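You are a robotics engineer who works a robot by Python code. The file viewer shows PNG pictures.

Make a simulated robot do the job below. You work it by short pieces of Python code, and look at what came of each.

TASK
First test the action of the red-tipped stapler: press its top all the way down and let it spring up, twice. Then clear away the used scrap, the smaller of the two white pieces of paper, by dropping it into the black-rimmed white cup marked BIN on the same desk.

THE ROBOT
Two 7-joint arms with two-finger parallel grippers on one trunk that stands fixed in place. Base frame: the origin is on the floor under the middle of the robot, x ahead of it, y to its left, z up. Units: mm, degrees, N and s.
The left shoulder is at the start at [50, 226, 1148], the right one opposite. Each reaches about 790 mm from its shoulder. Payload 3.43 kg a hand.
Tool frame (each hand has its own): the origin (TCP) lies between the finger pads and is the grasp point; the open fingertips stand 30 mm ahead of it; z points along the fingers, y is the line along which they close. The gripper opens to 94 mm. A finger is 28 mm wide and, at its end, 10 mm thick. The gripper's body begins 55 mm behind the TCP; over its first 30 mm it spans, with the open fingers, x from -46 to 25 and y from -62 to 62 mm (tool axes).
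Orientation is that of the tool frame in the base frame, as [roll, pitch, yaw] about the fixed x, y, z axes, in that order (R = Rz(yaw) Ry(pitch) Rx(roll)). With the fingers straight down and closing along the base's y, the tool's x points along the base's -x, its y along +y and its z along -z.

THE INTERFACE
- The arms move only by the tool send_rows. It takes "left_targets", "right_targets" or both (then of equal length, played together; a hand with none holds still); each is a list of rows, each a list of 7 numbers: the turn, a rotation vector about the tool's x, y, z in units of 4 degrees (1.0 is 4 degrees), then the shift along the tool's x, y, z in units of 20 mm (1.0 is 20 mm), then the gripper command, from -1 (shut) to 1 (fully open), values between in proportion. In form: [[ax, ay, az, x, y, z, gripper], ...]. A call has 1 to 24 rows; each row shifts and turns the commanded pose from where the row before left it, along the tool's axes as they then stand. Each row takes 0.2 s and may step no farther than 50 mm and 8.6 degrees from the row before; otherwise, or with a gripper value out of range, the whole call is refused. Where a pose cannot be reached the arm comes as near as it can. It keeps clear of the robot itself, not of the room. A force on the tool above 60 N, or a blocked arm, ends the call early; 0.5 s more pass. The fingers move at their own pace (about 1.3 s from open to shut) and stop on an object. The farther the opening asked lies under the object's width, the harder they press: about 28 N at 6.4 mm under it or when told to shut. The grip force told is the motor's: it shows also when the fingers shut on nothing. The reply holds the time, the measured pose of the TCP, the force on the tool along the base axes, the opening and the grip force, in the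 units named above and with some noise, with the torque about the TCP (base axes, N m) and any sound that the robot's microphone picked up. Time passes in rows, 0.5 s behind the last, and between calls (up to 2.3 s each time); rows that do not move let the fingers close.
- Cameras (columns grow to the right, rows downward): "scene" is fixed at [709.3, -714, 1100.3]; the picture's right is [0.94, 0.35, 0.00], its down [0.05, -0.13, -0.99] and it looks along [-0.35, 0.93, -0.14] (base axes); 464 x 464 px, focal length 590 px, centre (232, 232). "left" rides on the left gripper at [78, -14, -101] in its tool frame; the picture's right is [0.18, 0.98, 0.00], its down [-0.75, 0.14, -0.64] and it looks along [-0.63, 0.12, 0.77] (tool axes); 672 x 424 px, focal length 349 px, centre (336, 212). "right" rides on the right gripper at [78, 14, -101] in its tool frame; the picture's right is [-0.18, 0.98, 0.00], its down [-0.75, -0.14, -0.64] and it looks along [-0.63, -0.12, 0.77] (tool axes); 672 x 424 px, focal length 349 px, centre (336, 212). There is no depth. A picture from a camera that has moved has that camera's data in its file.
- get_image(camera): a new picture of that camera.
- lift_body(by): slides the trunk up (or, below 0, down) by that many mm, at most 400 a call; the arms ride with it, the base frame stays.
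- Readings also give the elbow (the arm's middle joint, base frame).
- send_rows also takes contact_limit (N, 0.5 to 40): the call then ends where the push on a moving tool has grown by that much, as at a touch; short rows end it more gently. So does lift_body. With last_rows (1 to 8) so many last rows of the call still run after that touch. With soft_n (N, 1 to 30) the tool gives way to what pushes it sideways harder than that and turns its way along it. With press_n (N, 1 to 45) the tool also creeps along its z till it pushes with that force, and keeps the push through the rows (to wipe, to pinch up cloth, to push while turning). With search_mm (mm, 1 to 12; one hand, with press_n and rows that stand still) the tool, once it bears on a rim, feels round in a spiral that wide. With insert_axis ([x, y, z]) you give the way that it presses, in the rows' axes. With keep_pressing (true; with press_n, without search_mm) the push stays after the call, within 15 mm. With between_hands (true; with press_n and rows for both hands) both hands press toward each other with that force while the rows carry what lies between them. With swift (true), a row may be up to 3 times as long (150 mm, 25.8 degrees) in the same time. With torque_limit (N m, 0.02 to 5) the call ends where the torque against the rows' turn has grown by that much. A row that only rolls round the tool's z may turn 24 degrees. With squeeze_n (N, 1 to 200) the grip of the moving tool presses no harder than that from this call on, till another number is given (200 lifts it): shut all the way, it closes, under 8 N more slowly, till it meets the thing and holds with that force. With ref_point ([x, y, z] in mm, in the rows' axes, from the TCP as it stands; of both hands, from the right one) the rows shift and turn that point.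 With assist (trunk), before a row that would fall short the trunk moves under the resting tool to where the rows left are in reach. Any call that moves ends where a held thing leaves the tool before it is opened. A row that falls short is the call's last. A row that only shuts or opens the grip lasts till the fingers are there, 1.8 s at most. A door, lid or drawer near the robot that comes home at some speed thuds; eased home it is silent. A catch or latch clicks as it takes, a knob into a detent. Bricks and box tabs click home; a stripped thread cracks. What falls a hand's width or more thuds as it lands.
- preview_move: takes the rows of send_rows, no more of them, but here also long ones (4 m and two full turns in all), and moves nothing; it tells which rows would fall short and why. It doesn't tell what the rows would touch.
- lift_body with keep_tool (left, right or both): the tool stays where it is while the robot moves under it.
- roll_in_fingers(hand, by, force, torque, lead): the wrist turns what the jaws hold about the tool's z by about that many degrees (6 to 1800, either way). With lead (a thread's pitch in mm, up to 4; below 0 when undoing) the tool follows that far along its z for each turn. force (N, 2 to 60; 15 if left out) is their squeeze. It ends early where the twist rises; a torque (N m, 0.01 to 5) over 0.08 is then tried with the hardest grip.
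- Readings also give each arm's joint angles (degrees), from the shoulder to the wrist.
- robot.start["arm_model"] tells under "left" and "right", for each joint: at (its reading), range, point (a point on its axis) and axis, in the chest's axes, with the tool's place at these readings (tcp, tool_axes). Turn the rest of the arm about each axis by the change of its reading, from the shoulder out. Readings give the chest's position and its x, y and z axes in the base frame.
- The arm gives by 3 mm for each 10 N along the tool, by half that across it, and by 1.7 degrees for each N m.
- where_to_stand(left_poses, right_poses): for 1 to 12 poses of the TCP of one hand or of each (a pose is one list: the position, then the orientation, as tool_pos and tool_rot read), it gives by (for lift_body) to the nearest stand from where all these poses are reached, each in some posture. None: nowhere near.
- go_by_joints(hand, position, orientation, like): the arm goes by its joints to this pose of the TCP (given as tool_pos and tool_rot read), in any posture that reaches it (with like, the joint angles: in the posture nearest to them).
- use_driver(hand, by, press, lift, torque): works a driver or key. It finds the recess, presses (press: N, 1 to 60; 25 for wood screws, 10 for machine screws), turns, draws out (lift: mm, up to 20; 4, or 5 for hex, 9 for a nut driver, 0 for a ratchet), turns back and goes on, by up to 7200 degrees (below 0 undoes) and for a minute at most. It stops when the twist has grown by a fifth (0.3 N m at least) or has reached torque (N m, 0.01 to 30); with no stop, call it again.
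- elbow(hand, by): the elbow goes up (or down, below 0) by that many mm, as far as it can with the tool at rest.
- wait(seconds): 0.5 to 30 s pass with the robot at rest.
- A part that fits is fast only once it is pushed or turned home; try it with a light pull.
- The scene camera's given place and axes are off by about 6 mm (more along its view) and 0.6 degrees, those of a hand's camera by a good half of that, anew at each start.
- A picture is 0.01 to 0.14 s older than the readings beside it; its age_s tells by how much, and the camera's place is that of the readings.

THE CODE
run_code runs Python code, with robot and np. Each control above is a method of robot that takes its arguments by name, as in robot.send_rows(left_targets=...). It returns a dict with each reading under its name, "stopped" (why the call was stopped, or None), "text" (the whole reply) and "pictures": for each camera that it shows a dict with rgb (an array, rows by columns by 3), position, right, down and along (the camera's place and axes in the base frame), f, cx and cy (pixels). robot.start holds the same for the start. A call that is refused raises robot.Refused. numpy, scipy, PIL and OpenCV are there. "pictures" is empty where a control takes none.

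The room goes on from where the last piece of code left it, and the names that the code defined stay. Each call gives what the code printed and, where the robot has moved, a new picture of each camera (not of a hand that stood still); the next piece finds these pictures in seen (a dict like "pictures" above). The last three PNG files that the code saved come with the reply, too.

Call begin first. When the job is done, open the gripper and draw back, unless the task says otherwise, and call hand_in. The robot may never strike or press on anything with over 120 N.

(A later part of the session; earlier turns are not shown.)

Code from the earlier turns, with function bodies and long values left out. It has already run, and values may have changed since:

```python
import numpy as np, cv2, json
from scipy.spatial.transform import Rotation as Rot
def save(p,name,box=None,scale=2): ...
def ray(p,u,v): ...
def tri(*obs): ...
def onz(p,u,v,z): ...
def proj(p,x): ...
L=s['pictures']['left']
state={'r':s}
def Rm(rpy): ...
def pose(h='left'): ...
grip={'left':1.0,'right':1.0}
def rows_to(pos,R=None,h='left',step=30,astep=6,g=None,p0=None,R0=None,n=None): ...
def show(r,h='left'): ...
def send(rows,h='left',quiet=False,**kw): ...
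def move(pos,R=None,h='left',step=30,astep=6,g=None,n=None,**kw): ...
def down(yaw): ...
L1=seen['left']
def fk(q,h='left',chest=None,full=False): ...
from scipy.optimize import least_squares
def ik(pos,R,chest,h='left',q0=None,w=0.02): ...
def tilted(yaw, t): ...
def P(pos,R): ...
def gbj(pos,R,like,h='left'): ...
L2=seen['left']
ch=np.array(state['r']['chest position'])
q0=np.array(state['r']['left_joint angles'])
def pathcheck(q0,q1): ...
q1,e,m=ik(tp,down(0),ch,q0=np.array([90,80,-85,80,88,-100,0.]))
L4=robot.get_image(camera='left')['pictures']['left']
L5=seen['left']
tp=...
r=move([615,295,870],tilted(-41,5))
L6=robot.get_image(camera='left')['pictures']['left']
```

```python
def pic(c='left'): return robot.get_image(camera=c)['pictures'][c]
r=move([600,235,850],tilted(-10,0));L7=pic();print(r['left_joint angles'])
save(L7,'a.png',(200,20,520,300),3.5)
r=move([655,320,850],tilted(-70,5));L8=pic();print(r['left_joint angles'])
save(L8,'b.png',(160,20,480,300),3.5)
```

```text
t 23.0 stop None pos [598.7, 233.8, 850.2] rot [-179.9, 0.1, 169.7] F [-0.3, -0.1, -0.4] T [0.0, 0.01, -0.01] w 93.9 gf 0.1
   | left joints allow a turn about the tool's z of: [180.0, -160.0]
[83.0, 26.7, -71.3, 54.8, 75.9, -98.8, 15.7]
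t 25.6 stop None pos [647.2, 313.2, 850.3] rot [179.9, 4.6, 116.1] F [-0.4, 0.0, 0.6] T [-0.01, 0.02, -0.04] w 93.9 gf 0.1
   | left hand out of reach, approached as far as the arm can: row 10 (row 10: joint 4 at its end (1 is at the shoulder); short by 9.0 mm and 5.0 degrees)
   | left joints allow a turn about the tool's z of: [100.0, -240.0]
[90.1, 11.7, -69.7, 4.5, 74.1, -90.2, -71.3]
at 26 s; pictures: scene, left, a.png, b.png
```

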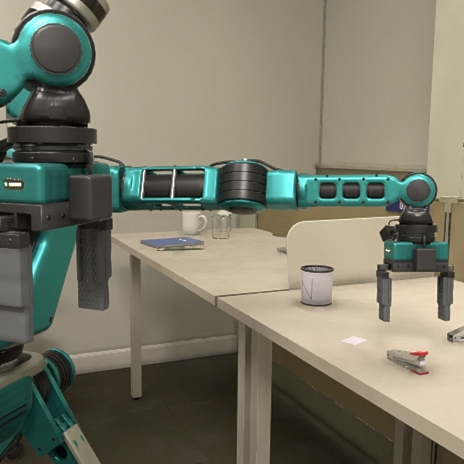

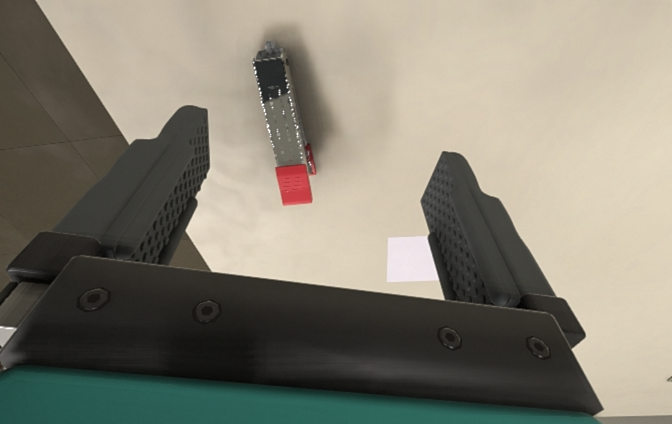

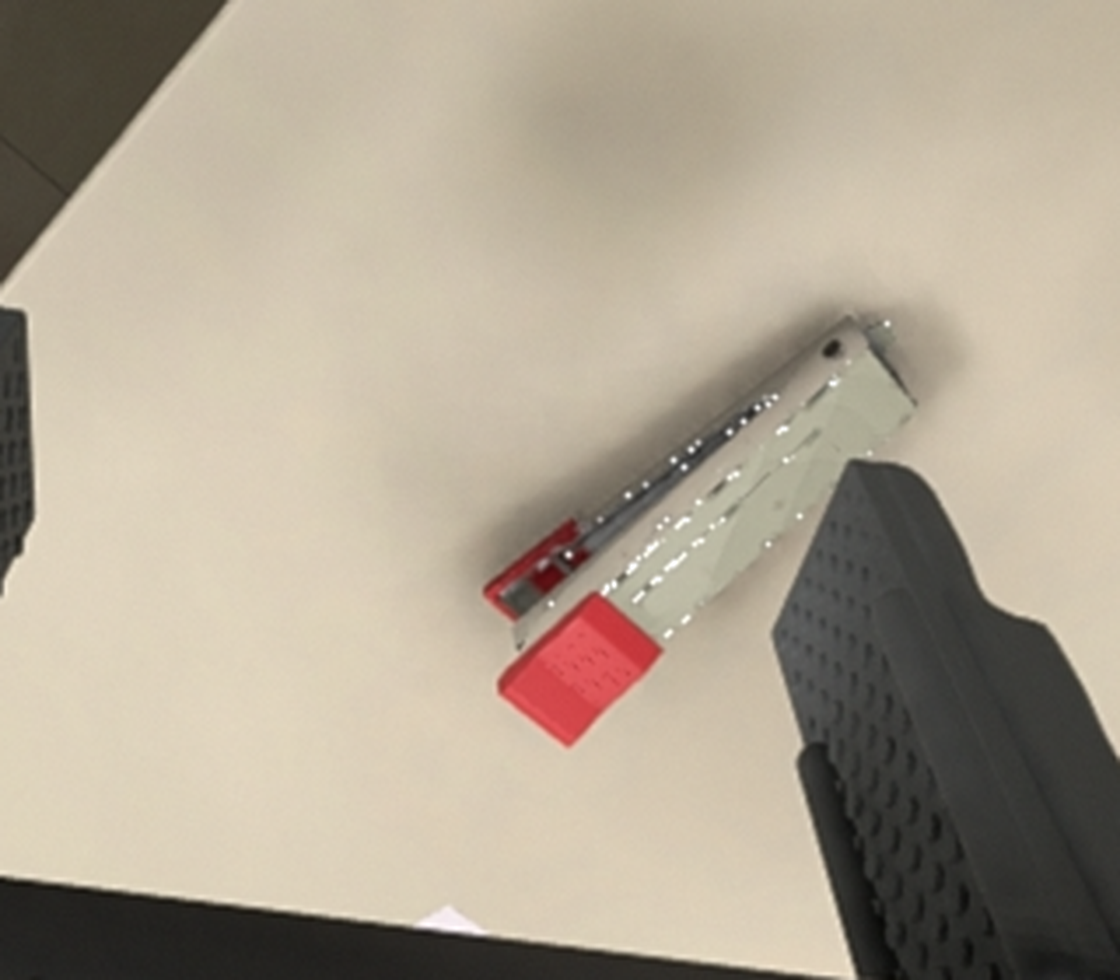

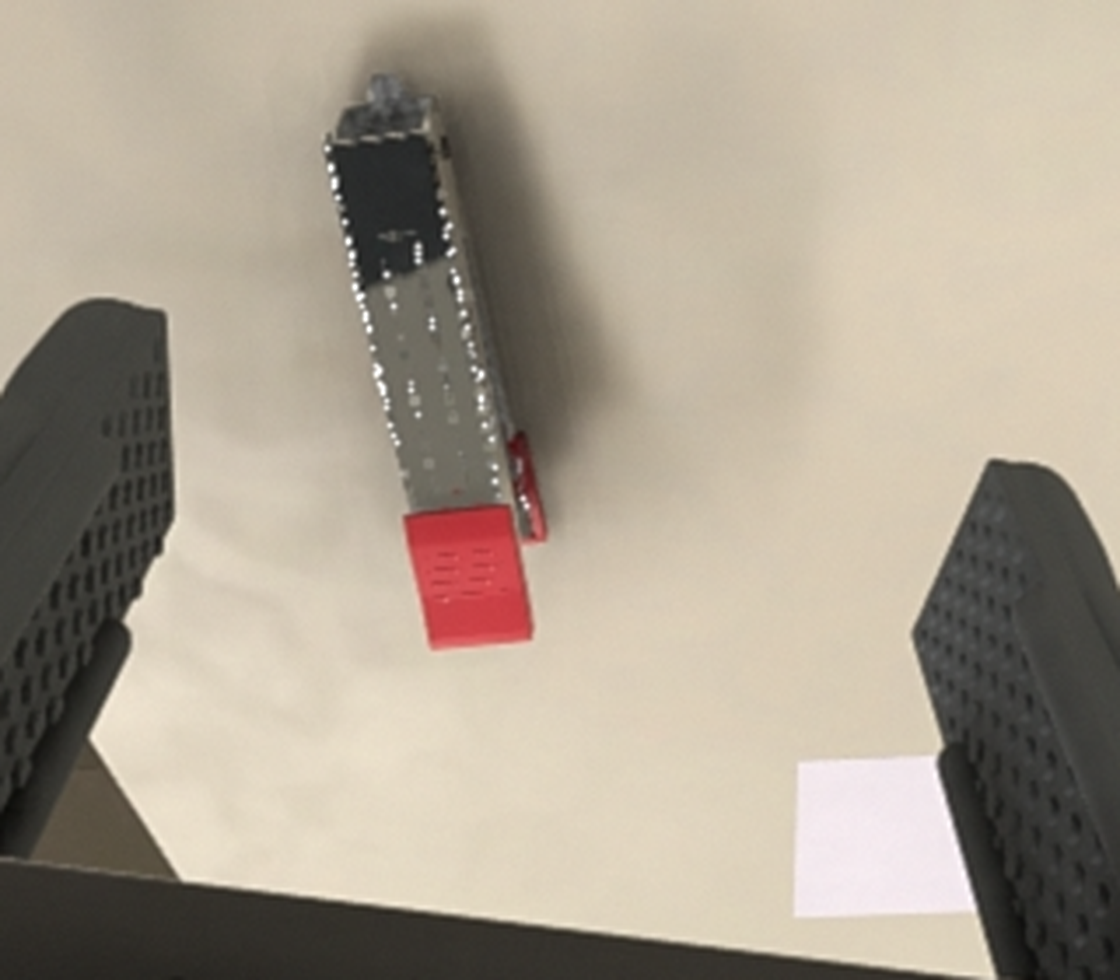

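```python
def c6(u,v): return (L6,200+u/4-.5+.5,40+v/4)
def c7(u,v): return (L7,200+u/3.5,20+v/3.5)
def c8(u,v): return (L8,160+u/3.5,20+v/3.5)
pts=dict(
 tipR=tri(c6(402,603),c7(497,690),c8(430,650)),
 tipL=tri(c6(511,627),c7(570,747),c8(533,640)),
 backR=tri(c6(432,462),c7(597,592),c8(404,516)),
 backL=tri(c6(546,485),c7(664,650),c8(509,505)),
 rearR=tri(c6(527,82),c7(868,352),c8(327,142)),
 rearL=tri(c6(645,103),c7(917,403),c8(430,133)),
 p2=tri(c6(630,811),c7(449,906),c8(798,762)))
for k,v in pts.items(): print(k,v)
print('scrap',tri((L5,323,107),(L2,372,11),(L,263.5,148)),tri((L5,375,121),(L2,415,25),(L,292.5,165),(L1,479,22)),tri((L5,363,154),(L2,403,60),(L,281,181),(L1,449,55)),tri((L5,314,141),(L2,361,46),(L,252,165),(L1,413.5,22)))
r=move([615,295,860],tilted(-41,5));print(r['left_joint angles'])
```

```text
tipR (array([659.4, 237. , 785.4]), [0.8, 2.8, 2.7])
tipL (array([672.7, 250.6, 785.9]), [0.5, 2.9, 2.8])
backR (array([642.7, 254.3, 777.8]), [0.3, 3.3, 3.1])
backL (array([655.9, 267.4, 777.5]), [0.5, 3.3, 2.9])
rearR (array([603.4, 296.6, 765.2]), [1.1, 3.6, 3.9])
rearL (array([614.5, 307.6, 763.4]), [0.3, 2.8, 2.7])
p2 (array([763.6, 226.4, 749. ]), [0.4, 2.6, 2.7])
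scrap (array([510.5, 362.5, 755.5]), [0.7, 1.3, 0.7]) (array([530.9, 402.9, 752.8]), [1.1, 1.3, 0.8, 1.5]) (array([561.9, 389.7, 750.7]), [1.2, 1.9, 0.8, 0.7]) (array([541.5, 348.6, 752.3]), [1.0, 1.4, 1.1, 1.3])
t 27.2 stop None pos [614.2, 295.9, 860.6] rot [-179.6, 4.9, 139.1] F [-0.4, 0.0, 0.7] T [0.01, -0.02, 0.04] w 93.9 gf 0.1
   | left joints allow a turn about the tool's z of: [140.0, -200.0]
[82.8, 31.4, -67.9, 49.9, 75.6, -95.4, -24.7]
at 27 s; pictures: scene, left
```

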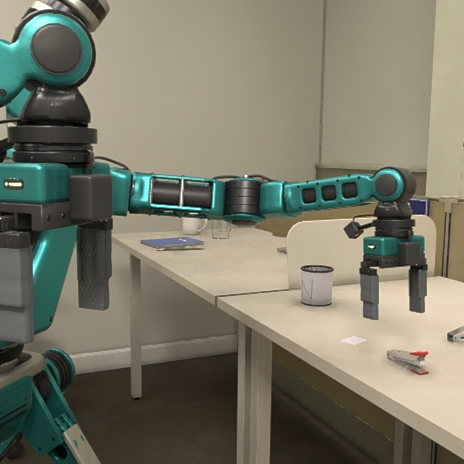

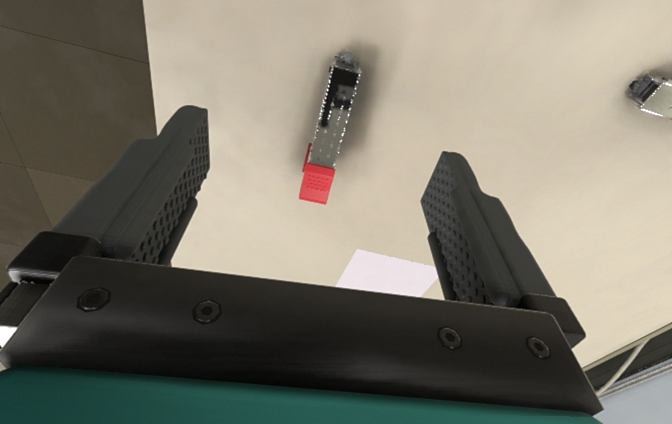

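```python
L9=seen['left']
r=move([500,440,850],down(-25),g=-1)
LA=pic()
r=move([490,460,800],down(-25))
LB=pic()
save(LB,'a.png',None,2)
r=move([490,460,762],down(-25),step=2,contact_limit=3)
r=robot.wait(seconds=0.6);state['r']=r;show(r)
```

```text
t 29.1 stop None pos [500.7, 439.3, 851.3] rot [179.7, 0.3, 154.8] F [0.5, -0.2, -0.3] T [0.0, 0.0, 0.0] w 0.0 gf 20.0
   | left joints allow a turn about the tool's z of: [160.0, -180.0]
t 30.0 stop None pos [490.2, 459.6, 798.6] rot [-179.7, -0.1, 154.8] F [-0.3, 0.2, 0.2] T [-0.01, 0.02, 0.01] w 0.0 gf 20.3
   | left joints allow a turn about the tool's z of: [150.0, -190.0]
t 33.0 stop stopped in row 12 (left hand): the force on the tool changed by as much as was asked; the commanded pose now lies on the row's line, as far along as the tool got pos [491.0, 460.4, 779.7] rot [-179.9, -0.1, 155.2] F [0.6, -0.4, 0.5] T [0.01, 0.01, 0.01] w 0.0 gf 19.7
   | left joints allow a turn about the tool's z of: [150.0, -190.0]
   | stopped in row 12 (left hand): the force on the tool changed by as much as was asked; the commanded pose now lies on the row's line, as far along as the tool got
t 33.6 stop None pos [491.1, 460.4, 779.7] rot [-179.9, -0.1, 155.2] F [0.1, -0.1, -0.1] T [-0.01, -0.01, 0.02] w 0.0 gf 19.9
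at 34 s; pictures: scene, left, a.png
```

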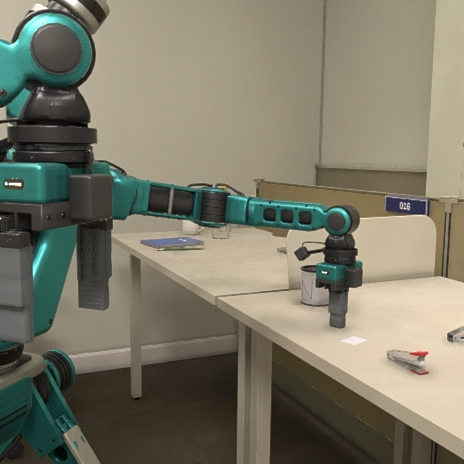

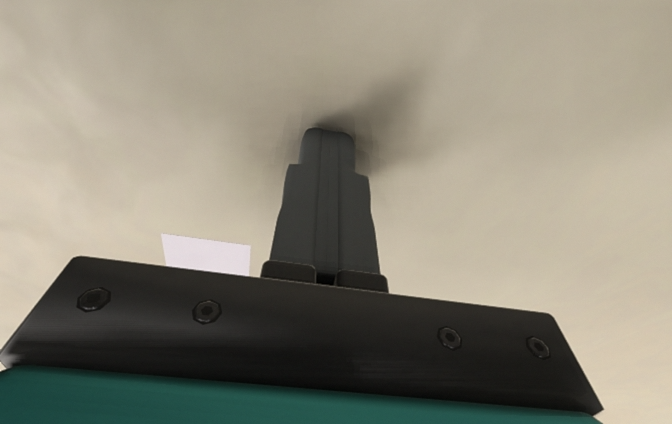

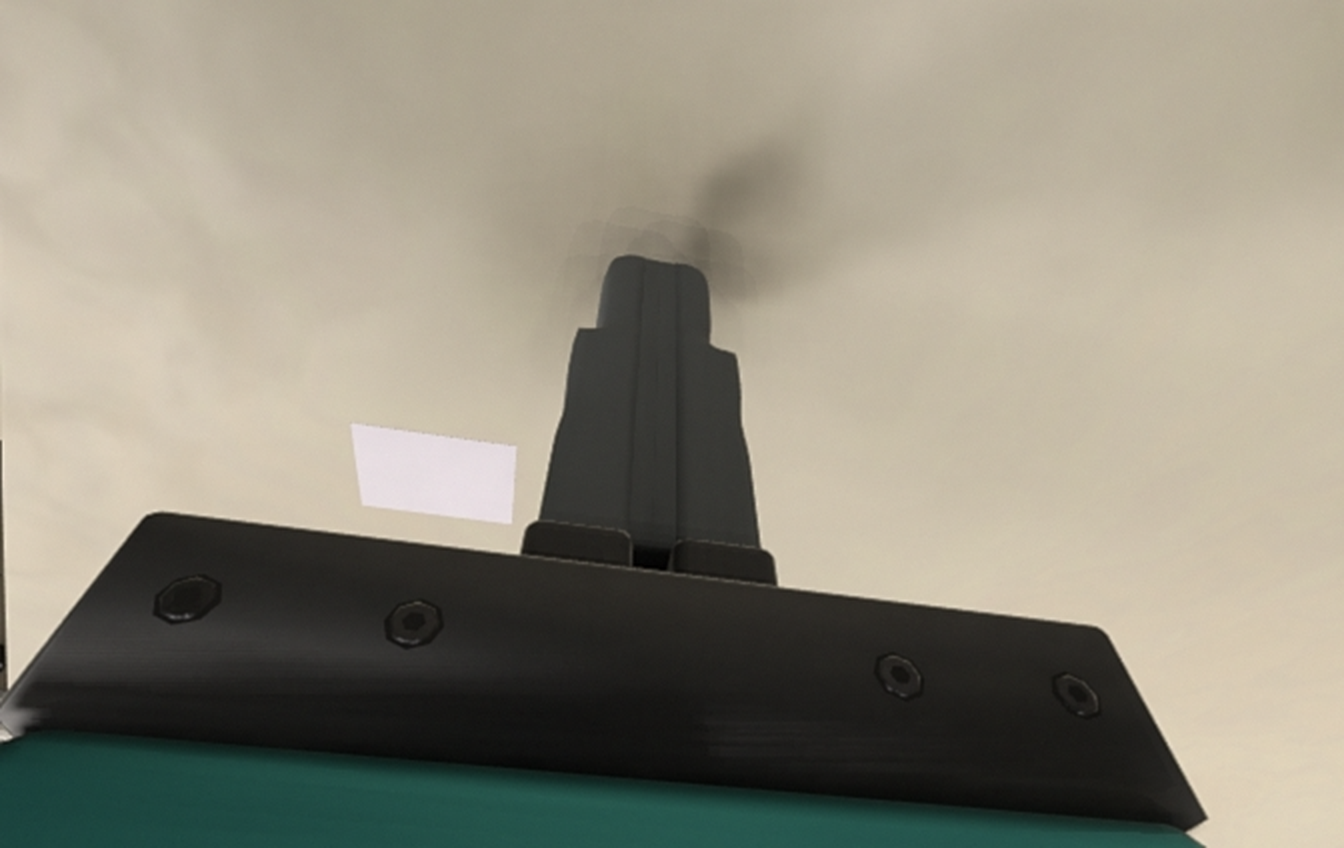

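```python
LC=seen['left']
for k in range(3):
    r=send([[0,0,0,0,0,0.5/20,-1]]+[[0,0,0,0,0,0,-1]]*3,quiet=True);print(r['left_tool_pos'],r['left_contact_force'])
    if r['left_contact_force'][2]>4: break
r=move([490,460,850],down(-25))
# subpixel quad corners of white paper near predicted corners
def refine_quad(p,uv,chan='pink'):
    a=p['rgb'].astype(float)
    img=(a[...,2]-0.8*a[...,1]) if chan=='pink' else (a[...,0]-a[...,1])
    img=a[...,2] if chan=='pink' else img
    from scipy.ndimage import map_coordinates
    uv=np.array(uv,float)
    for it in range(3):
        lines=[];c=uv.mean(0)
        for i in range(4):
            A,B=uv[i],uv[(i+1)%4];t=(B-A)/np.linalg.norm(B-A);n=np.array([-t[1],t[0]])
            if n@(A-c)<0:n=-n
            P_=[]
            for f in np.linspace(.2,.8,13):
                m=A+(B-A)*f;ss=np.linspace(-4,4,41);xy=m+ss[:,None]*n
                v=map_coordinates(img,[xy[:,1]-.5,xy[:,0]-.5],order=1,mode='nearest')
                g=np.clip(-np.gradient(v),0,None)**2
                P_.append(m+n*(g@ss)/(g.sum()+1e-9))
            P_=np.array(P_);m=P_.mean(0);d=np.linalg.svd(P_-m)[2][0];lines.append((m,d))
        new=[]
        for i in range(4):
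            (m1,d1),(m2,d2)=lines[i-1],lines[i];k=np.linalg.solve(np.c_[d1,-d2],m2-m1);new.append(m1+k[0]*d1)
        uv=np.array(new)
    return uv
obs=[]
for p,uv in [(L,[(263.5,148),(292.5,165),(281,181),(252,165)]),(L2,[(372,11),(415,25),(403,60),(361,46)]),(L5,[(323,107),(375,121),(363,154),(314,141)]),(LB,[(175.5,211.5),(258.5,223),(256,262),(181,252.5)])]:
    q=refine_quad(p,uv);print(q.round(1).tolist())
    for i in range(4): obs.append(('s%d'%i,p,*q[i]))
for i,uv in [(1,(479,22)),(2,(449,55)),(3,(413.5,22))]: obs.append(('s%d'%i,L1,*uv))
for p,uv in [(L1,[(257,202),(299.5,247.5),(263,264),(217,223)]),(L2,[(296,222),(342,251),(317,272),(271,246)])]:
    q=refine_quad(p,uv);print(q.round(1).tolist())
    for i in range(4): obs.append(('p%d'%i,p,*q[i]))
for k,v in dict(tipR=(c6(402,603),c7(497,690),c8(430,650)),tipL=(c6(511,627),c7(570,747),c8(533,640)),backR=(c6(432,462),c7(597,592),c8(404,516)),backL=(c6(546,485),c7(664,650),c8(509,505)),rearR=(c6(527,82),c7(868,352),c8(327,142)),rearL=(c6(645,103),c7(917,403),c8(430,133)),p0=(c6(630,811),c7(449,906),c8(798,762)),p3=(c6(545,963),c8(794,917))).items():
    for o in v: obs.append((k,*o))
def corr(p,x):
    M=np.c_[p['right'],p['down'],p['along']];M2=M@Rot.from_rotvec(np.radians(x[3:6])).as_matrix()
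    q=dict(p);q['position']=p['position']+M@x[:3];q['right'],q['down'],q['along']=M2.T;return q
def projf(p,x):
    d=np.array(x,float)-p['position'];z=d@p['along']
    return np.array([p['cx']+p['f']*(d@p['right'])/z,p['cy']+p['f']*(d@p['down'])/z])
ZD=749.7
def BA(obs):
    names=sorted(set(o[0] for o in obs))
    X0=np.array([tri(*[o[1:] for o in obs if o[0]==n])[0] for n in names])
    def f(x):
        X=x[6:].reshape(-1,3);res=[x[:3]/3.5,x[3:6]/0.4]
        for n,p,u,v in obs: res.append((projf(corr(p,x[:6]),X[names.index(n)])-[u,v])/0.8)
        for i,n in enumerate(names):
            if n[0] in 'sp' and len(n)==2: res.append([(X[i,2]-ZD-0.3)/0.4])
        return np.concatenate(res)
    o=least_squares(f,np.r_[np.zeros(6),X0.ravel()],loss='soft_l1')
    print('cam corr',o.x[:6].round(2),'rms',np.sqrt(np.mean(o.fun**2)).round(2))
    return o.x[:6],{n:o.x[6:].reshape(-1,3)[i].round(1) for i,n in enumerate(names)}
CX,PTS=BA(obs)
for k,v in PTS.items():print(k,v)
```

```text
[491.1, 460.4, 779.7] [-0.3, 1.0, 2.4]
[491.0, 460.4, 779.7] [0.3, -0.6, 2.7]
[491.0, 460.4, 779.7] [0.8, 0.2, 3.8]
t 37.3 stop None pos [488.9, 457.7, 847.3] rot [-179.9, 0.0, 155.2] F [-0.1, -0.3, -0.4] T [0.03, 0.02, -0.03] w 0.0 gf 20.2
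   | left joints allow a turn about the tool's z of: [150.0, -190.0]
[[263.6, 147.9], [293.0, 165.1], [280.7, 181.1], [252.1, 165.2]]
[[371.3, 11.2], [415.0, 25.9], [401.6, 60.0], [360.2, 46.9]]
[[322.9, 106.2], [375.2, 120.9], [362.4, 154.0], [313.2, 141.3]]
[[175.2, 211.6], [258.3, 223.3], [255.9, 262.1], [180.9, 252.6]]
[[256.7, 202.0], [299.6, 247.5], [261.4, 264.2], [216.2, 222.5]]
[[294.3, 222.9], [342.5, 250.7], [317.1, 272.0], [269.8, 247.1]]
cam corr [ 7.97  0.17  3.89  0.1  -0.24 -0.58] rms 0.72
backL [659.5 272.9 777. ]
backR [646.7 259.9 777.1]
p0 [764.9 233.1 749.9]
p1 [833.5 293.5 750. ]
p2 [877.5 244.8 750. ]
p3 [808.3 184.8 749.9]
rearL [618.4 312.  763.1]
rearR [607.7 301.1 764.5]
s0 [513.9 367.2 750. ]
s1 [532.8 408.1 750. ]
s2 [562.6 394.1 750. ]
s3 [543.6 353.4 750.2]
tipL [676.2 256.6 785.2]
tipR [663.3 242.9 784.6]
at 37 s; pictures: scene, left
```

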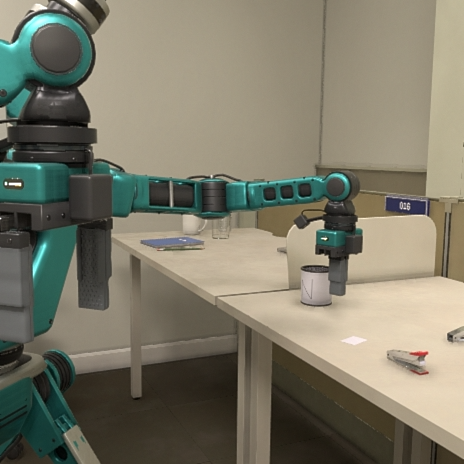

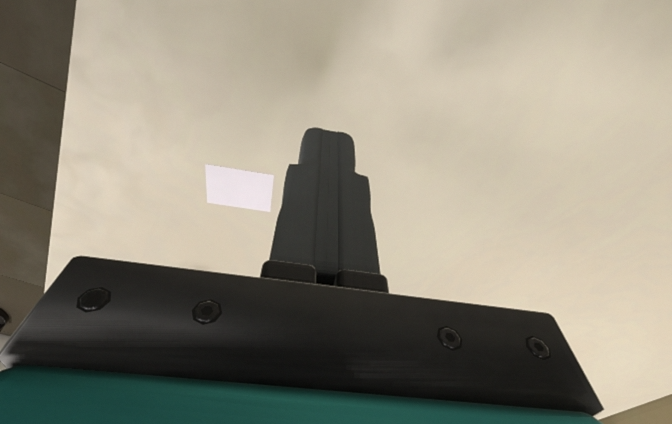

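```python
LD=seen['left'];p0,R0=pose()
for nm,pt in [('tip near',(14,0,30)),('near -y',(14,-10,30)),('near +y',(14,10,30)),('open-',(14,-47,30)),('open+',(14,47,30)),('far open+',(-14,47,30)),('far open-',(-14,-47,30))]:
    X=p0+R0.apply(pt);print(nm,proj(LD,X),proj(corr(LD,CX),X))
tipC=(PTS['tipL']+PTS['tipR'])/2;backC=(PTS['backL']+PTS['backR'])/2;rearC=(PTS['rearL']+PTS['rearR'])/2
ax=tipC-rearC;hd=np.degrees(np.arctan2(ax[1],ax[0]));print(tipC,backC,rearC,hd,np.linalg.norm(ax))
padC=(tipC+backC)/2
for t in (8,10,12,15):
    R=tilted(hd,t);tcp=padC-R.apply([14,0,30])
    q,e,m=ik(tcp,R,np.array(state['r']['chest position']),q0=np.array([85,25,-70,40,80,-85,-29.]));print(t,tcp.round(1),q.round(0),round(e,2))
```

```text
tip near [343.6 129. ] [326.  126.7]
near -y [319.3 124.8] [300.9 122.2]
near +y [367.6 133.1] [350.7 131.2]
open- [225.6 108.5] [204.1 104.5]
open+ [452.7 147.8] [438.7 147.3]
far open+ [429.3 199.4] [415.9 200.1]
far open- [226.5 168.3] [207.2 166.2]
[669.75 249.75 784.9 ] [653.1  266.4  777.05] [613.05 306.55 763.8 ] -45.05048084994499 82.98397435649856
8 [668.3 251.2 812.6] [ 85.   8. -65.  10.  71. -83. -45.] 1.6
10 [667.5 252.  813. ] [ 84.  14. -70.  19.  77. -83. -41.] 0.12
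12 [666.7 252.8 813.2] [ 83.  18. -73.  26.  81. -81. -38.] 0.04
15 [665.5 254.  813.6] [ 82.  22. -73.  33.  83. -79. -36.] 0.02
at 37 s; pictures: none, as the robot has not moved
```

```python
FT=[((14,-47,30),(208,108)),((14,47,30),(443,152)),((-14,47,30),(420.5,200)),((-14,-47,30),(209.5,168)),((14,0,30),(329,130))]
FTW=[(p0+R0.apply(a),b) for a,b in FT]
def BA(obs):
    names=sorted(set(o[0] for o in obs))
    X0=np.array([tri(*[o[1:] for o in obs if o[0]==n])[0] for n in names])
    def f(x):
        X=x[6:].reshape(-1,3);res=[x[:3]/3.5,x[3:6]/0.4]
        for n,p,u,v in obs: res.append((projf(corr(p,x[:6]),X[names.index(n)])-[u,v])/0.8)
        for i,n in enumerate(names):
            if n[0] in 'sp' and len(n)==2: res.append([(X[i,2]-ZD-0.3)/0.4])
        for W,uv in FTW: res.append((projf(corr(LD,x[:6]),W)-uv)/[1.0,3.0])
        return np.concatenate(res)
    o=least_squares(f,np.r_[np.zeros(6),X0.ravel()],loss='soft_l1')
    print('cam corr',o.x[:6].round(2),'rms',np.sqrt(np.mean(o.fun**2)).round(2))
    return o.x[:6],{n:o.x[6:].reshape(-1,3)[i].round(1) for i,n in enumerate(names)}
CX,PTS=BA(obs)
tipC=(PTS['tipL']+PTS['tipR'])/2;backC=(PTS['backL']+PTS['backR'])/2;rearC=(PTS['rearL']+PTS['rearR'])/2
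ax=tipC-rearC;hd=np.degrees(np.arctan2(ax[1],ax[0]));print(tipC,backC,rearC,hd)
U=np.array([np.cos(np.radians(hd)),np.sin(np.radians(hd)),0]);V=np.array([-U[1],U[0],0])
cpt=backC+(tipC-backC)*0.35
Rst=tilted(hd,15)
tcp0=cpt-Rst.apply([14,0,30]);print(tcp0)
r=move([600,320,860],tilted(hd,10))
print(robot.preview_move(left_targets=rows_to(tcp0+[0,0,22],Rst))['text'])
r=move(tcp0+[0,0,22],Rst,step=15)
r=move(tcp0+[0,0,22],Rst,step=15)
print(r['left_joint angles'])
LE=pic();save(LE,'a.png',(200,20,460,280),3.5)
SE=pic('scene');save(SE,'b.png',(364,290,464,390),9)
```

```text
cam corr [ 6.31 -0.33  3.85  0.12 -0.04 -0.65] rms 0.81
[669.25 248.95 784.2 ] [652.45 265.65 776.3 ] [612.2  305.7  763.25] -44.848956994411424
[662.41251667 255.74395143 811.66624142]
t 39.0 stop None pos [601.6, 319.4, 862.3] rot [-179.9, 9.8, 135.0] F [0.0, -1.7, 0.2] T [0.06, -0.02, -0.03] w 0.0 gf 20.3
   | left joints allow a turn about the tool's z of: [140.0, -200.0]
every row is in reach
t 40.8 stop None pos [661.6, 255.6, 830.8] rot [179.9, 15.0, 135.0] F [-0.2, 0.3, -0.3] T [0.0, -0.03, -0.02] w 0.0 gf 19.9
   | left joints allow a turn about the tool's z of: [130.0, -210.0]
t 41.3 stop None pos [662.7, 256.3, 835.2] rot [179.8, 15.0, 135.0] F [0.1, 0.1, 0.6] T [0.0, 0.01, 0.03] w 0.0 gf 20.4
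   | left joints allow a turn about the tool's z of: [130.0, -210.0]
[82.4, 22.7, -67.0, 35.6, 77.9, -83.2, -34.6]
at 41 s; pictures: scene, left, a.png, b.png
```

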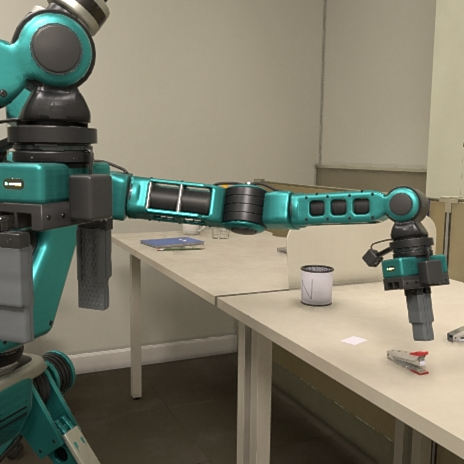

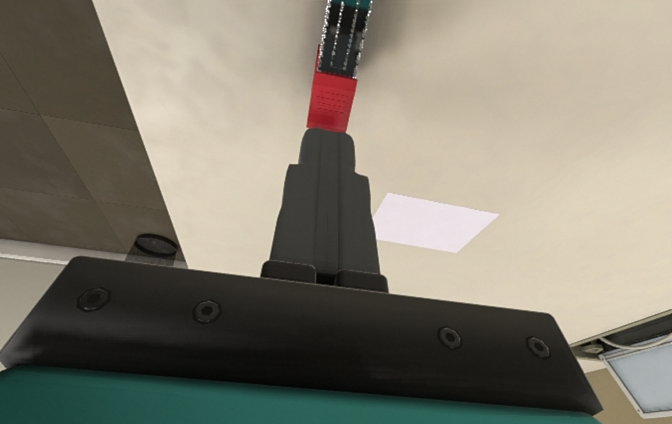

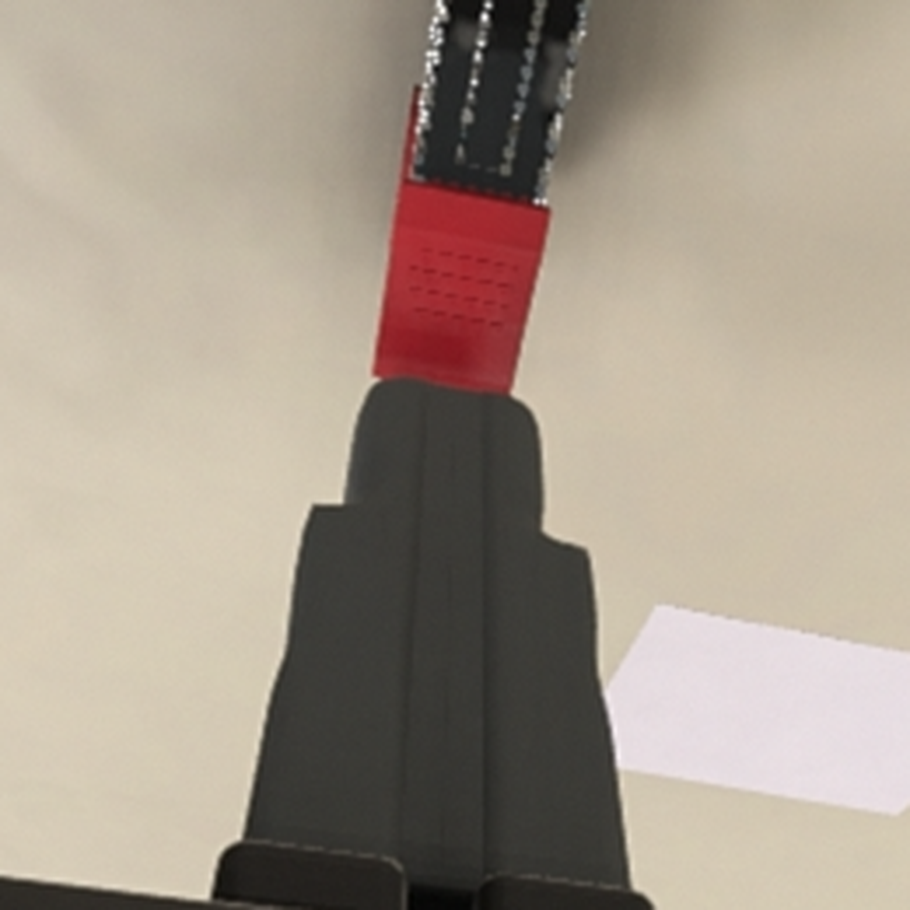

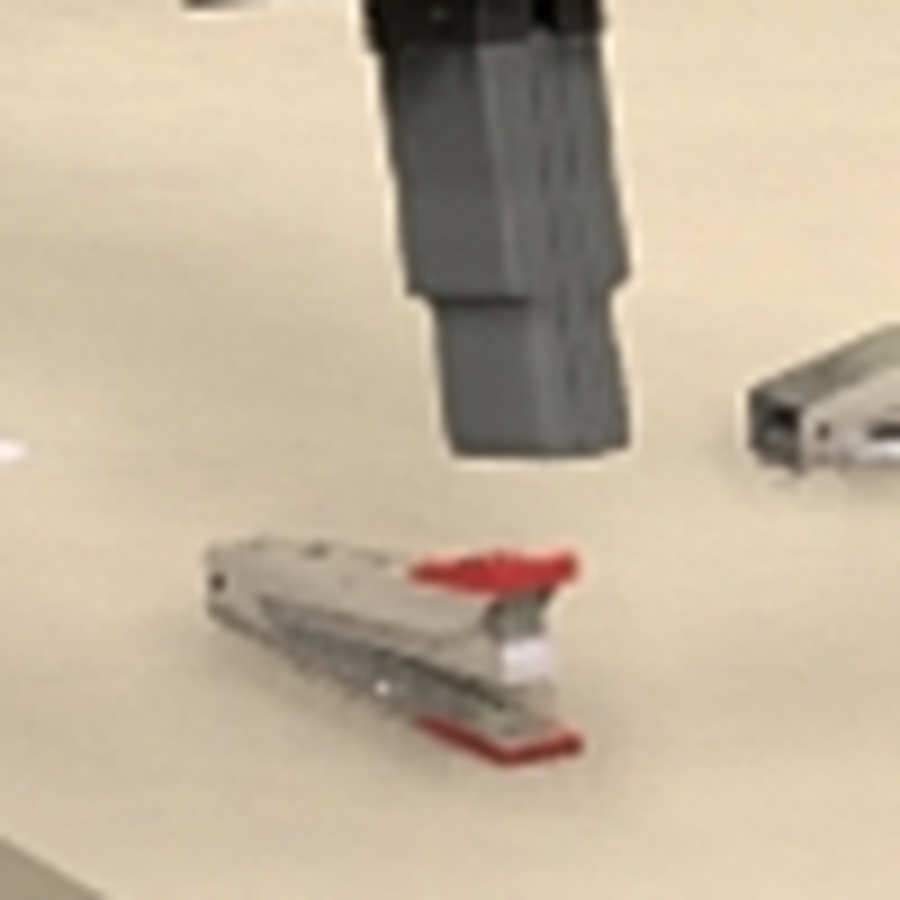

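```python
cE=lambda u,v:(LE,200+u/3.5,20+v/3.5)
for k,uv in dict(backR=(406,181),backL=(550,208),tipR=(374,376),tipL=(512,396)).items(): obs.append((k,*cE(*uv)))
CX,PTS=BA(obs)
tipC=(PTS['tipL']+PTS['tipR'])/2;backC=(PTS['backL']+PTS['backR'])/2;rearC=(PTS['rearL']+PTS['rearR'])/2
print(tipC,backC,rearC)
cpt=backC+(tipC-backC)*0.25
tcp0=cpt-Rst.apply([14,0,30]);print(tcp0)
def step(dw,g=None,hold=0,n=1,quiet=True,**kw):
    p,R=pose();d=R.inv().apply(np.array(dw,float))/20/n
    if g is None:g=grip['left']
    return send([[0,0,0,*map(float,d),g]]*n+[[0,0,0,0,0,0,g]]*hold,quiet=quiet,**kw)
r=robot.wait(seconds=0.5);state['r']=r
r=move(tcp0+[0,0,10],Rst,step=4)
r=step([0,0,-16],n=12,contact_limit=1.5,quiet=False)
def log(r):
    p=np.array(r['left_tool_pos']);F=np.array(r['left_contact_force'])
    extra=[ln for ln in r['text'].split('\n') if not any(ln.startswith(k) for k in ('left','right','clock','chest','trunk'))]
    print('z %.1f u %.1f v %.1f | Fz %.1f Fu %.1f Fv %.1f'%(p[2],(p-tcp0)@U,(p-tcp0)@V,F[2],F@U,F@V),r['left_tool_rot'],r['stopped'] or '',extra or '')
for k in range(5):
    r=step([0,0,-2]+U*0.35,hold=3);log(r)
    if r['left_contact_force'][2]>15: break
SE=pic('scene');save(SE,'b.png',(364,290,464,390),9)
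```

```text
cam corr [ 6.3  -1.05  2.88 -0.02 -0.   -0.7 ] rms 0.94
[669.75 249.1  783.9 ] [652.75 265.8  776.1 ] [611.8  306.05 762.95]
[661.08251667 257.56395143 810.65124142]
t 43.1 stop None pos [661.5, 258.0, 820.2] rot [179.8, 15.0, 135.1] F [0.3, -0.2, -0.5] T [0.0, -0.01, 0.0] w 0.0 gf 20.8
   | left joints allow a turn about the tool's z of: [130.0, -210.0]
t 44.9 stop stopped in row 6 (left hand): the force on the tool changed by as much as was asked; the commanded pose now lies on the row's line, as far along as the tool got pos [659.6, 258.6, 815.5] rot [179.8, 15.0, 135.1] F [-0.6, 0.8, 0.8] T [0.01, 0.03, 0.01] w 0.0 gf 19.9
   | left joints allow a turn about the tool's z of: [130.0, -210.0]
   | stopped in row 6 (left hand): the force on the tool changed by as much as was asked; the commanded pose now lies on the row's line, as far along as the tool got
z 815.5 u -1.7 v -0.4 | Fz 2.5 Fu 1.4 Fv 0.1 [179.8, 15.1, 135.1]  
z 811.7 u -0.2 v -1.6 | Fz 3.2 Fu 1.1 Fv 0.4 [179.8, 15.1, 135.0]  
z 811.0 u 0.3 v 0.2 | Fz 3.7 Fu 0.4 Fv -1.1 [179.9, 15.1, 135.1]  
z 808.9 u 0.3 v -0.7 | Fz 4.0 Fu 0.4 Fv -0.8 [180.0, 15.1, 135.0]  
z 807.1 u 0.2 v -0.9 | Fz 4.1 Fu -1.7 Fv 0.0 [179.7, 15.1, 134.9]
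at 49 s; pictures: scene, left, b.png
```

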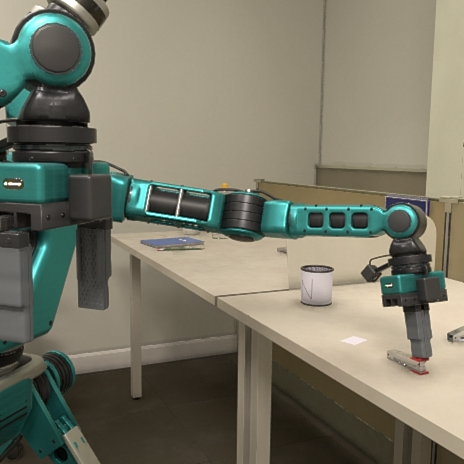

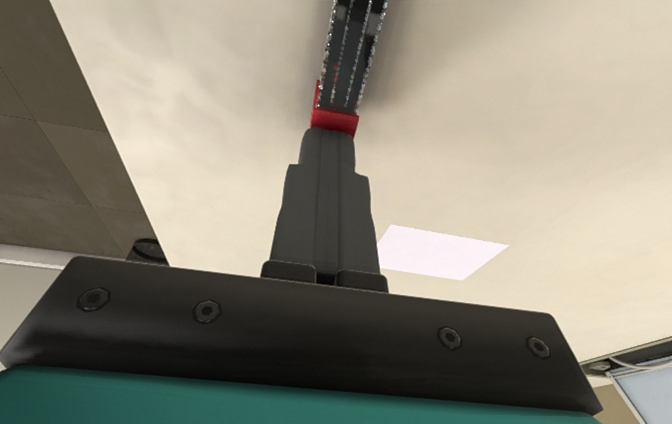

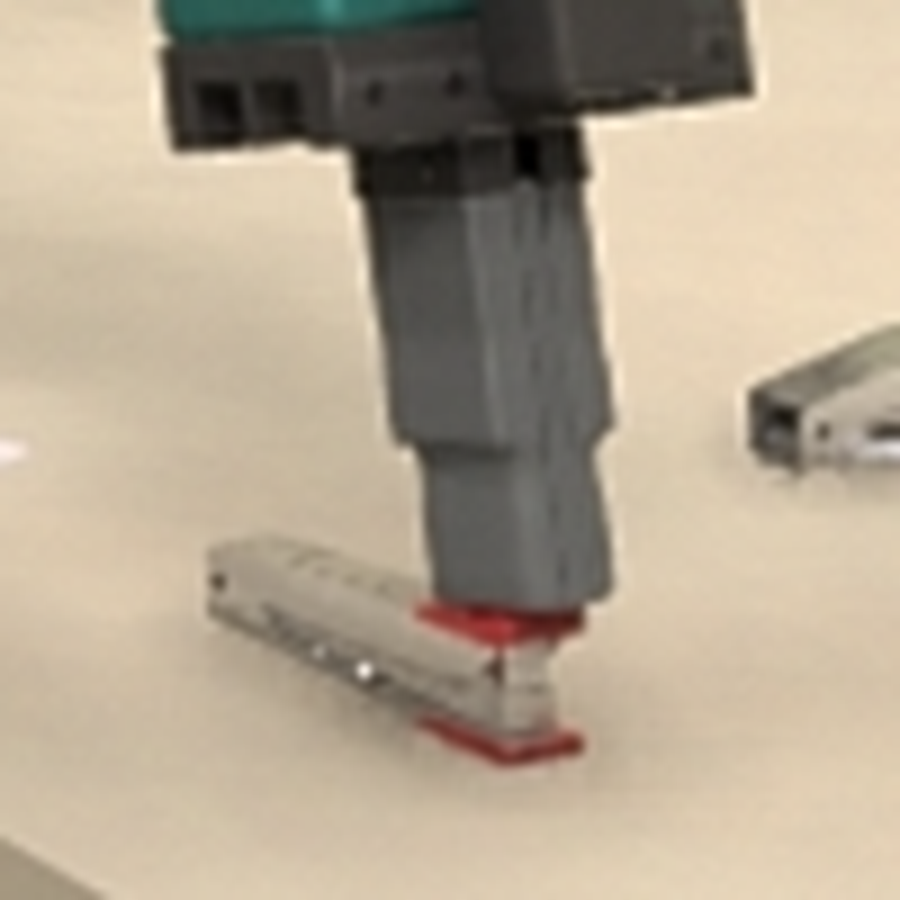

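```python
for k in range(12):
    r=step([0,0,-1.5]+U*0.1,hold=3);log(r)
    if r['left_contact_force'][2]>22 or r['stopped']: break
SE=pic('scene');save(SE,'b.png',(364,290,464,390),9)
```

```text
z 806.8 u 0.6 v -1.3 | Fz 5.9 Fu -0.4 Fv 0.1 [179.7, 15.2, 134.9]  
z 804.7 u 1.6 v -1.2 | Fz 6.3 Fu -0.2 Fv 0.4 [179.7, 15.2, 134.9]  
z 803.9 u 1.4 v -0.4 | Fz 8.3 Fu 0.5 Fv 0.8 [179.7, 15.2, 134.9]  
z 804.2 u 1.9 v -0.3 | Fz 7.8 Fu -0.1 Fv -0.5 [179.7, 15.3, 135.0]  
z 802.6 u 2.0 v -0.9 | Fz 7.5 Fu 0.4 Fv -0.1 [179.7, 15.3, 135.0]  
z 801.7 u 3.4 v -1.1 | Fz 8.2 Fu 1.0 Fv -0.9 [179.7, 15.3, 135.0]  
z 801.5 u 3.5 v -0.8 | Fz 10.4 Fu -0.5 Fv -2.3 [-180.0, 15.3, 135.1]  
z 801.4 u 3.5 v -0.8 | Fz 14.1 Fu -1.6 Fv -0.4 [-179.9, 15.3, 135.1]  
z 801.4 u 3.6 v -0.7 | Fz 15.7 Fu 0.1 Fv -0.6 [179.9, 15.3, 135.1]  
z 801.4 u 3.5 v -0.7 | Fz 19.5 Fu -1.6 Fv -1.2 [179.9, 15.4, 135.1]  
z 800.3 u 2.7 v 0.1 | Fz 22.2 Fu -3.3 Fv -1.8 [179.8, 15.3, 135.1]
at 59 s; pictures: scene, left, b.png
```

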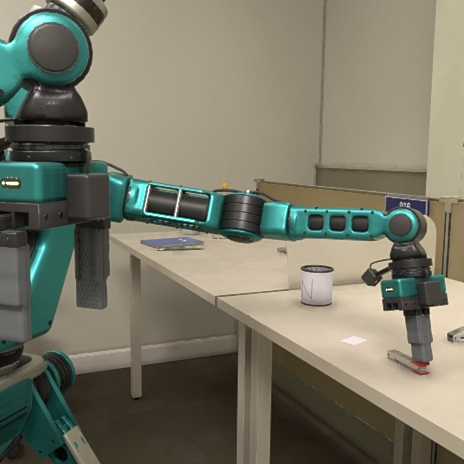

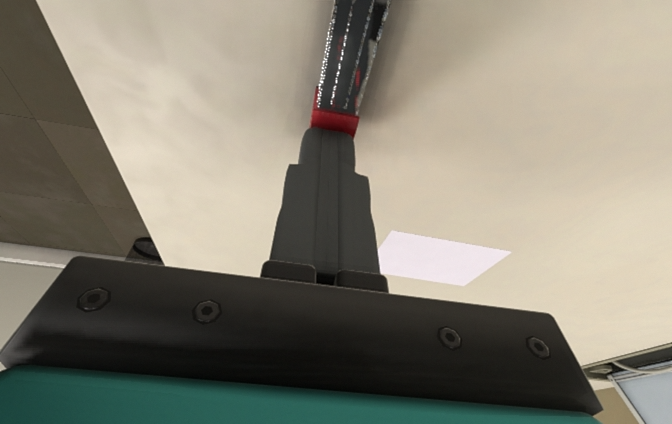

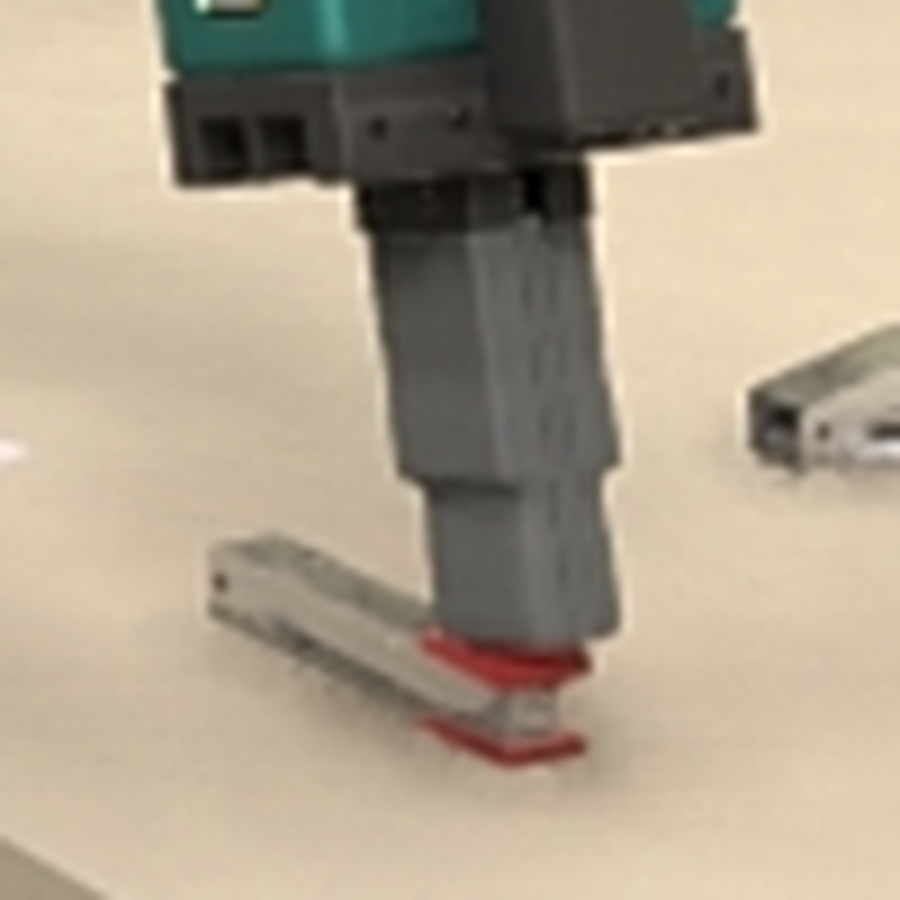

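```python
for k in range(9):
    r=step([0,0,-1.2],hold=3);log(r)
    if r['left_contact_force'][2]>36 or r['stopped']: break
SE=pic('scene');save(SE,'b.png',(364,290,464,390),9)
```

```text
z 800.3 u 2.9 v 0.1 | Fz 23.2 Fu -2.9 Fv -0.8 [179.8, 15.3, 135.1]  
z 800.2 u 3.1 v 0.2 | Fz 24.2 Fu -3.5 Fv -1.8 [179.8, 15.3, 135.1]  
z 800.2 u 3.3 v 0.2 | Fz 27.5 Fu -3.8 Fv -1.6 [179.9, 15.3, 135.2]  
z 800.2 u 3.3 v 0.1 | Fz 27.2 Fu -1.5 Fv 1.3 [179.6, 15.6, 135.0]  
z 800.2 u 3.3 v 0.1 | Fz 28.7 Fu -2.3 Fv 0.9 [179.6, 15.6, 135.0]  
z 800.4 u 2.7 v -0.6 | Fz 32.1 Fu -3.8 Fv -1.4 [179.9, 15.5, 135.0]  
z 800.5 u 2.8 v -0.5 | Fz 32.8 Fu -3.0 Fv -1.9 [179.8, 15.6, 135.0]  
z 800.4 u 3.0 v -0.7 | Fz 35.8 Fu -3.7 Fv -0.5 [179.5, 15.8, 135.0]  
z 800.4 u 3.1 v -0.7 | Fz 37.2 Fu -3.1 Fv -1.1 [179.5, 15.8, 135.0]
at 67 s; pictures: scene, b.png
```

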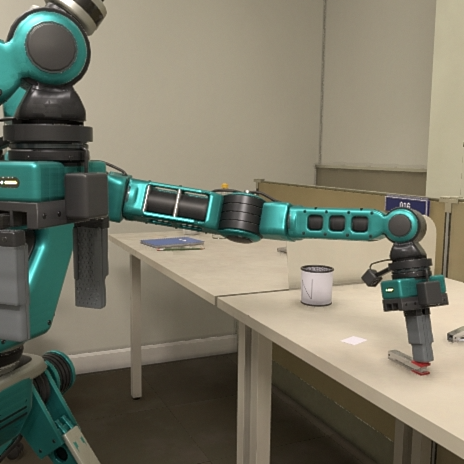

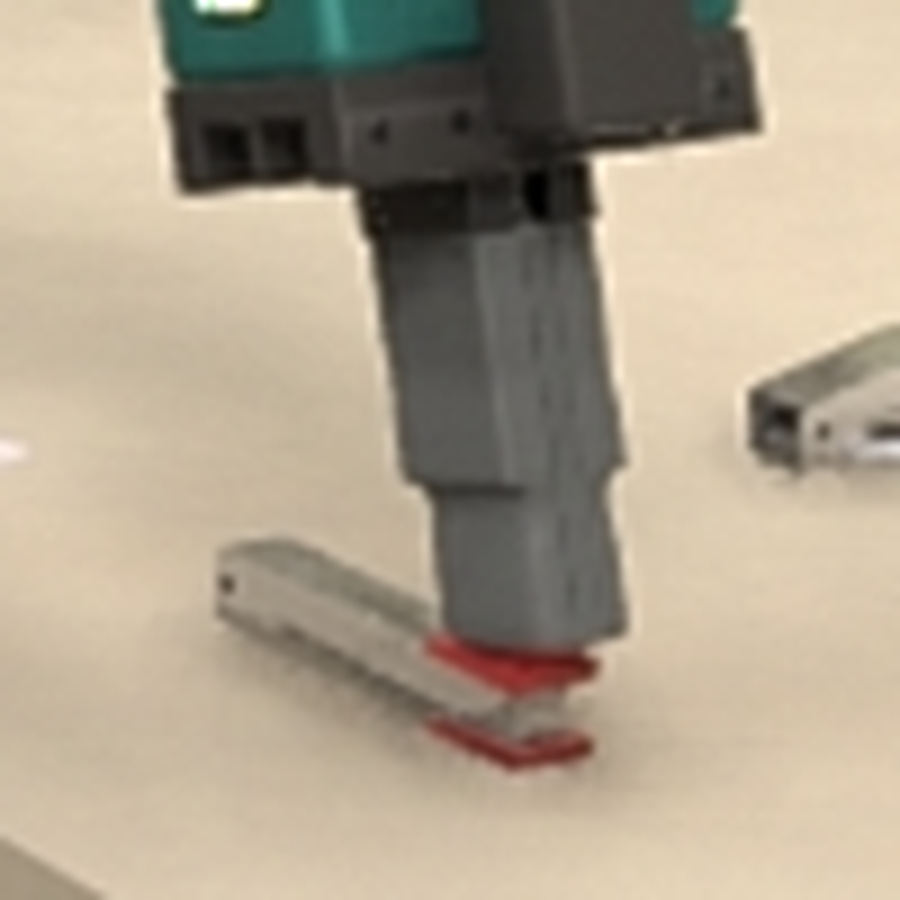

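```python
r=step([0,0,20],n=5);log(r)
r=step(np.array([0,0,30])-U*2.5,n=8,hold=3);log(r)
SE=pic('scene');save(SE,'b.png',(364,290,464,390),9)
LF=pic();save(LF,'a.png',(200,20,460,280),3.5)
```

```text
z 801.5 u 4.6 v -0.9 | Fz 8.1 Fu 1.5 Fv 0.1 [-179.9, 15.3, 135.0]  
z 827.5 u -0.4 v 1.1 | Fz -0.6 Fu 0.1 Fv 0.6 [-179.9, 15.1, 135.2]
at 71 s; pictures: scene, left, b.png, a.png
```

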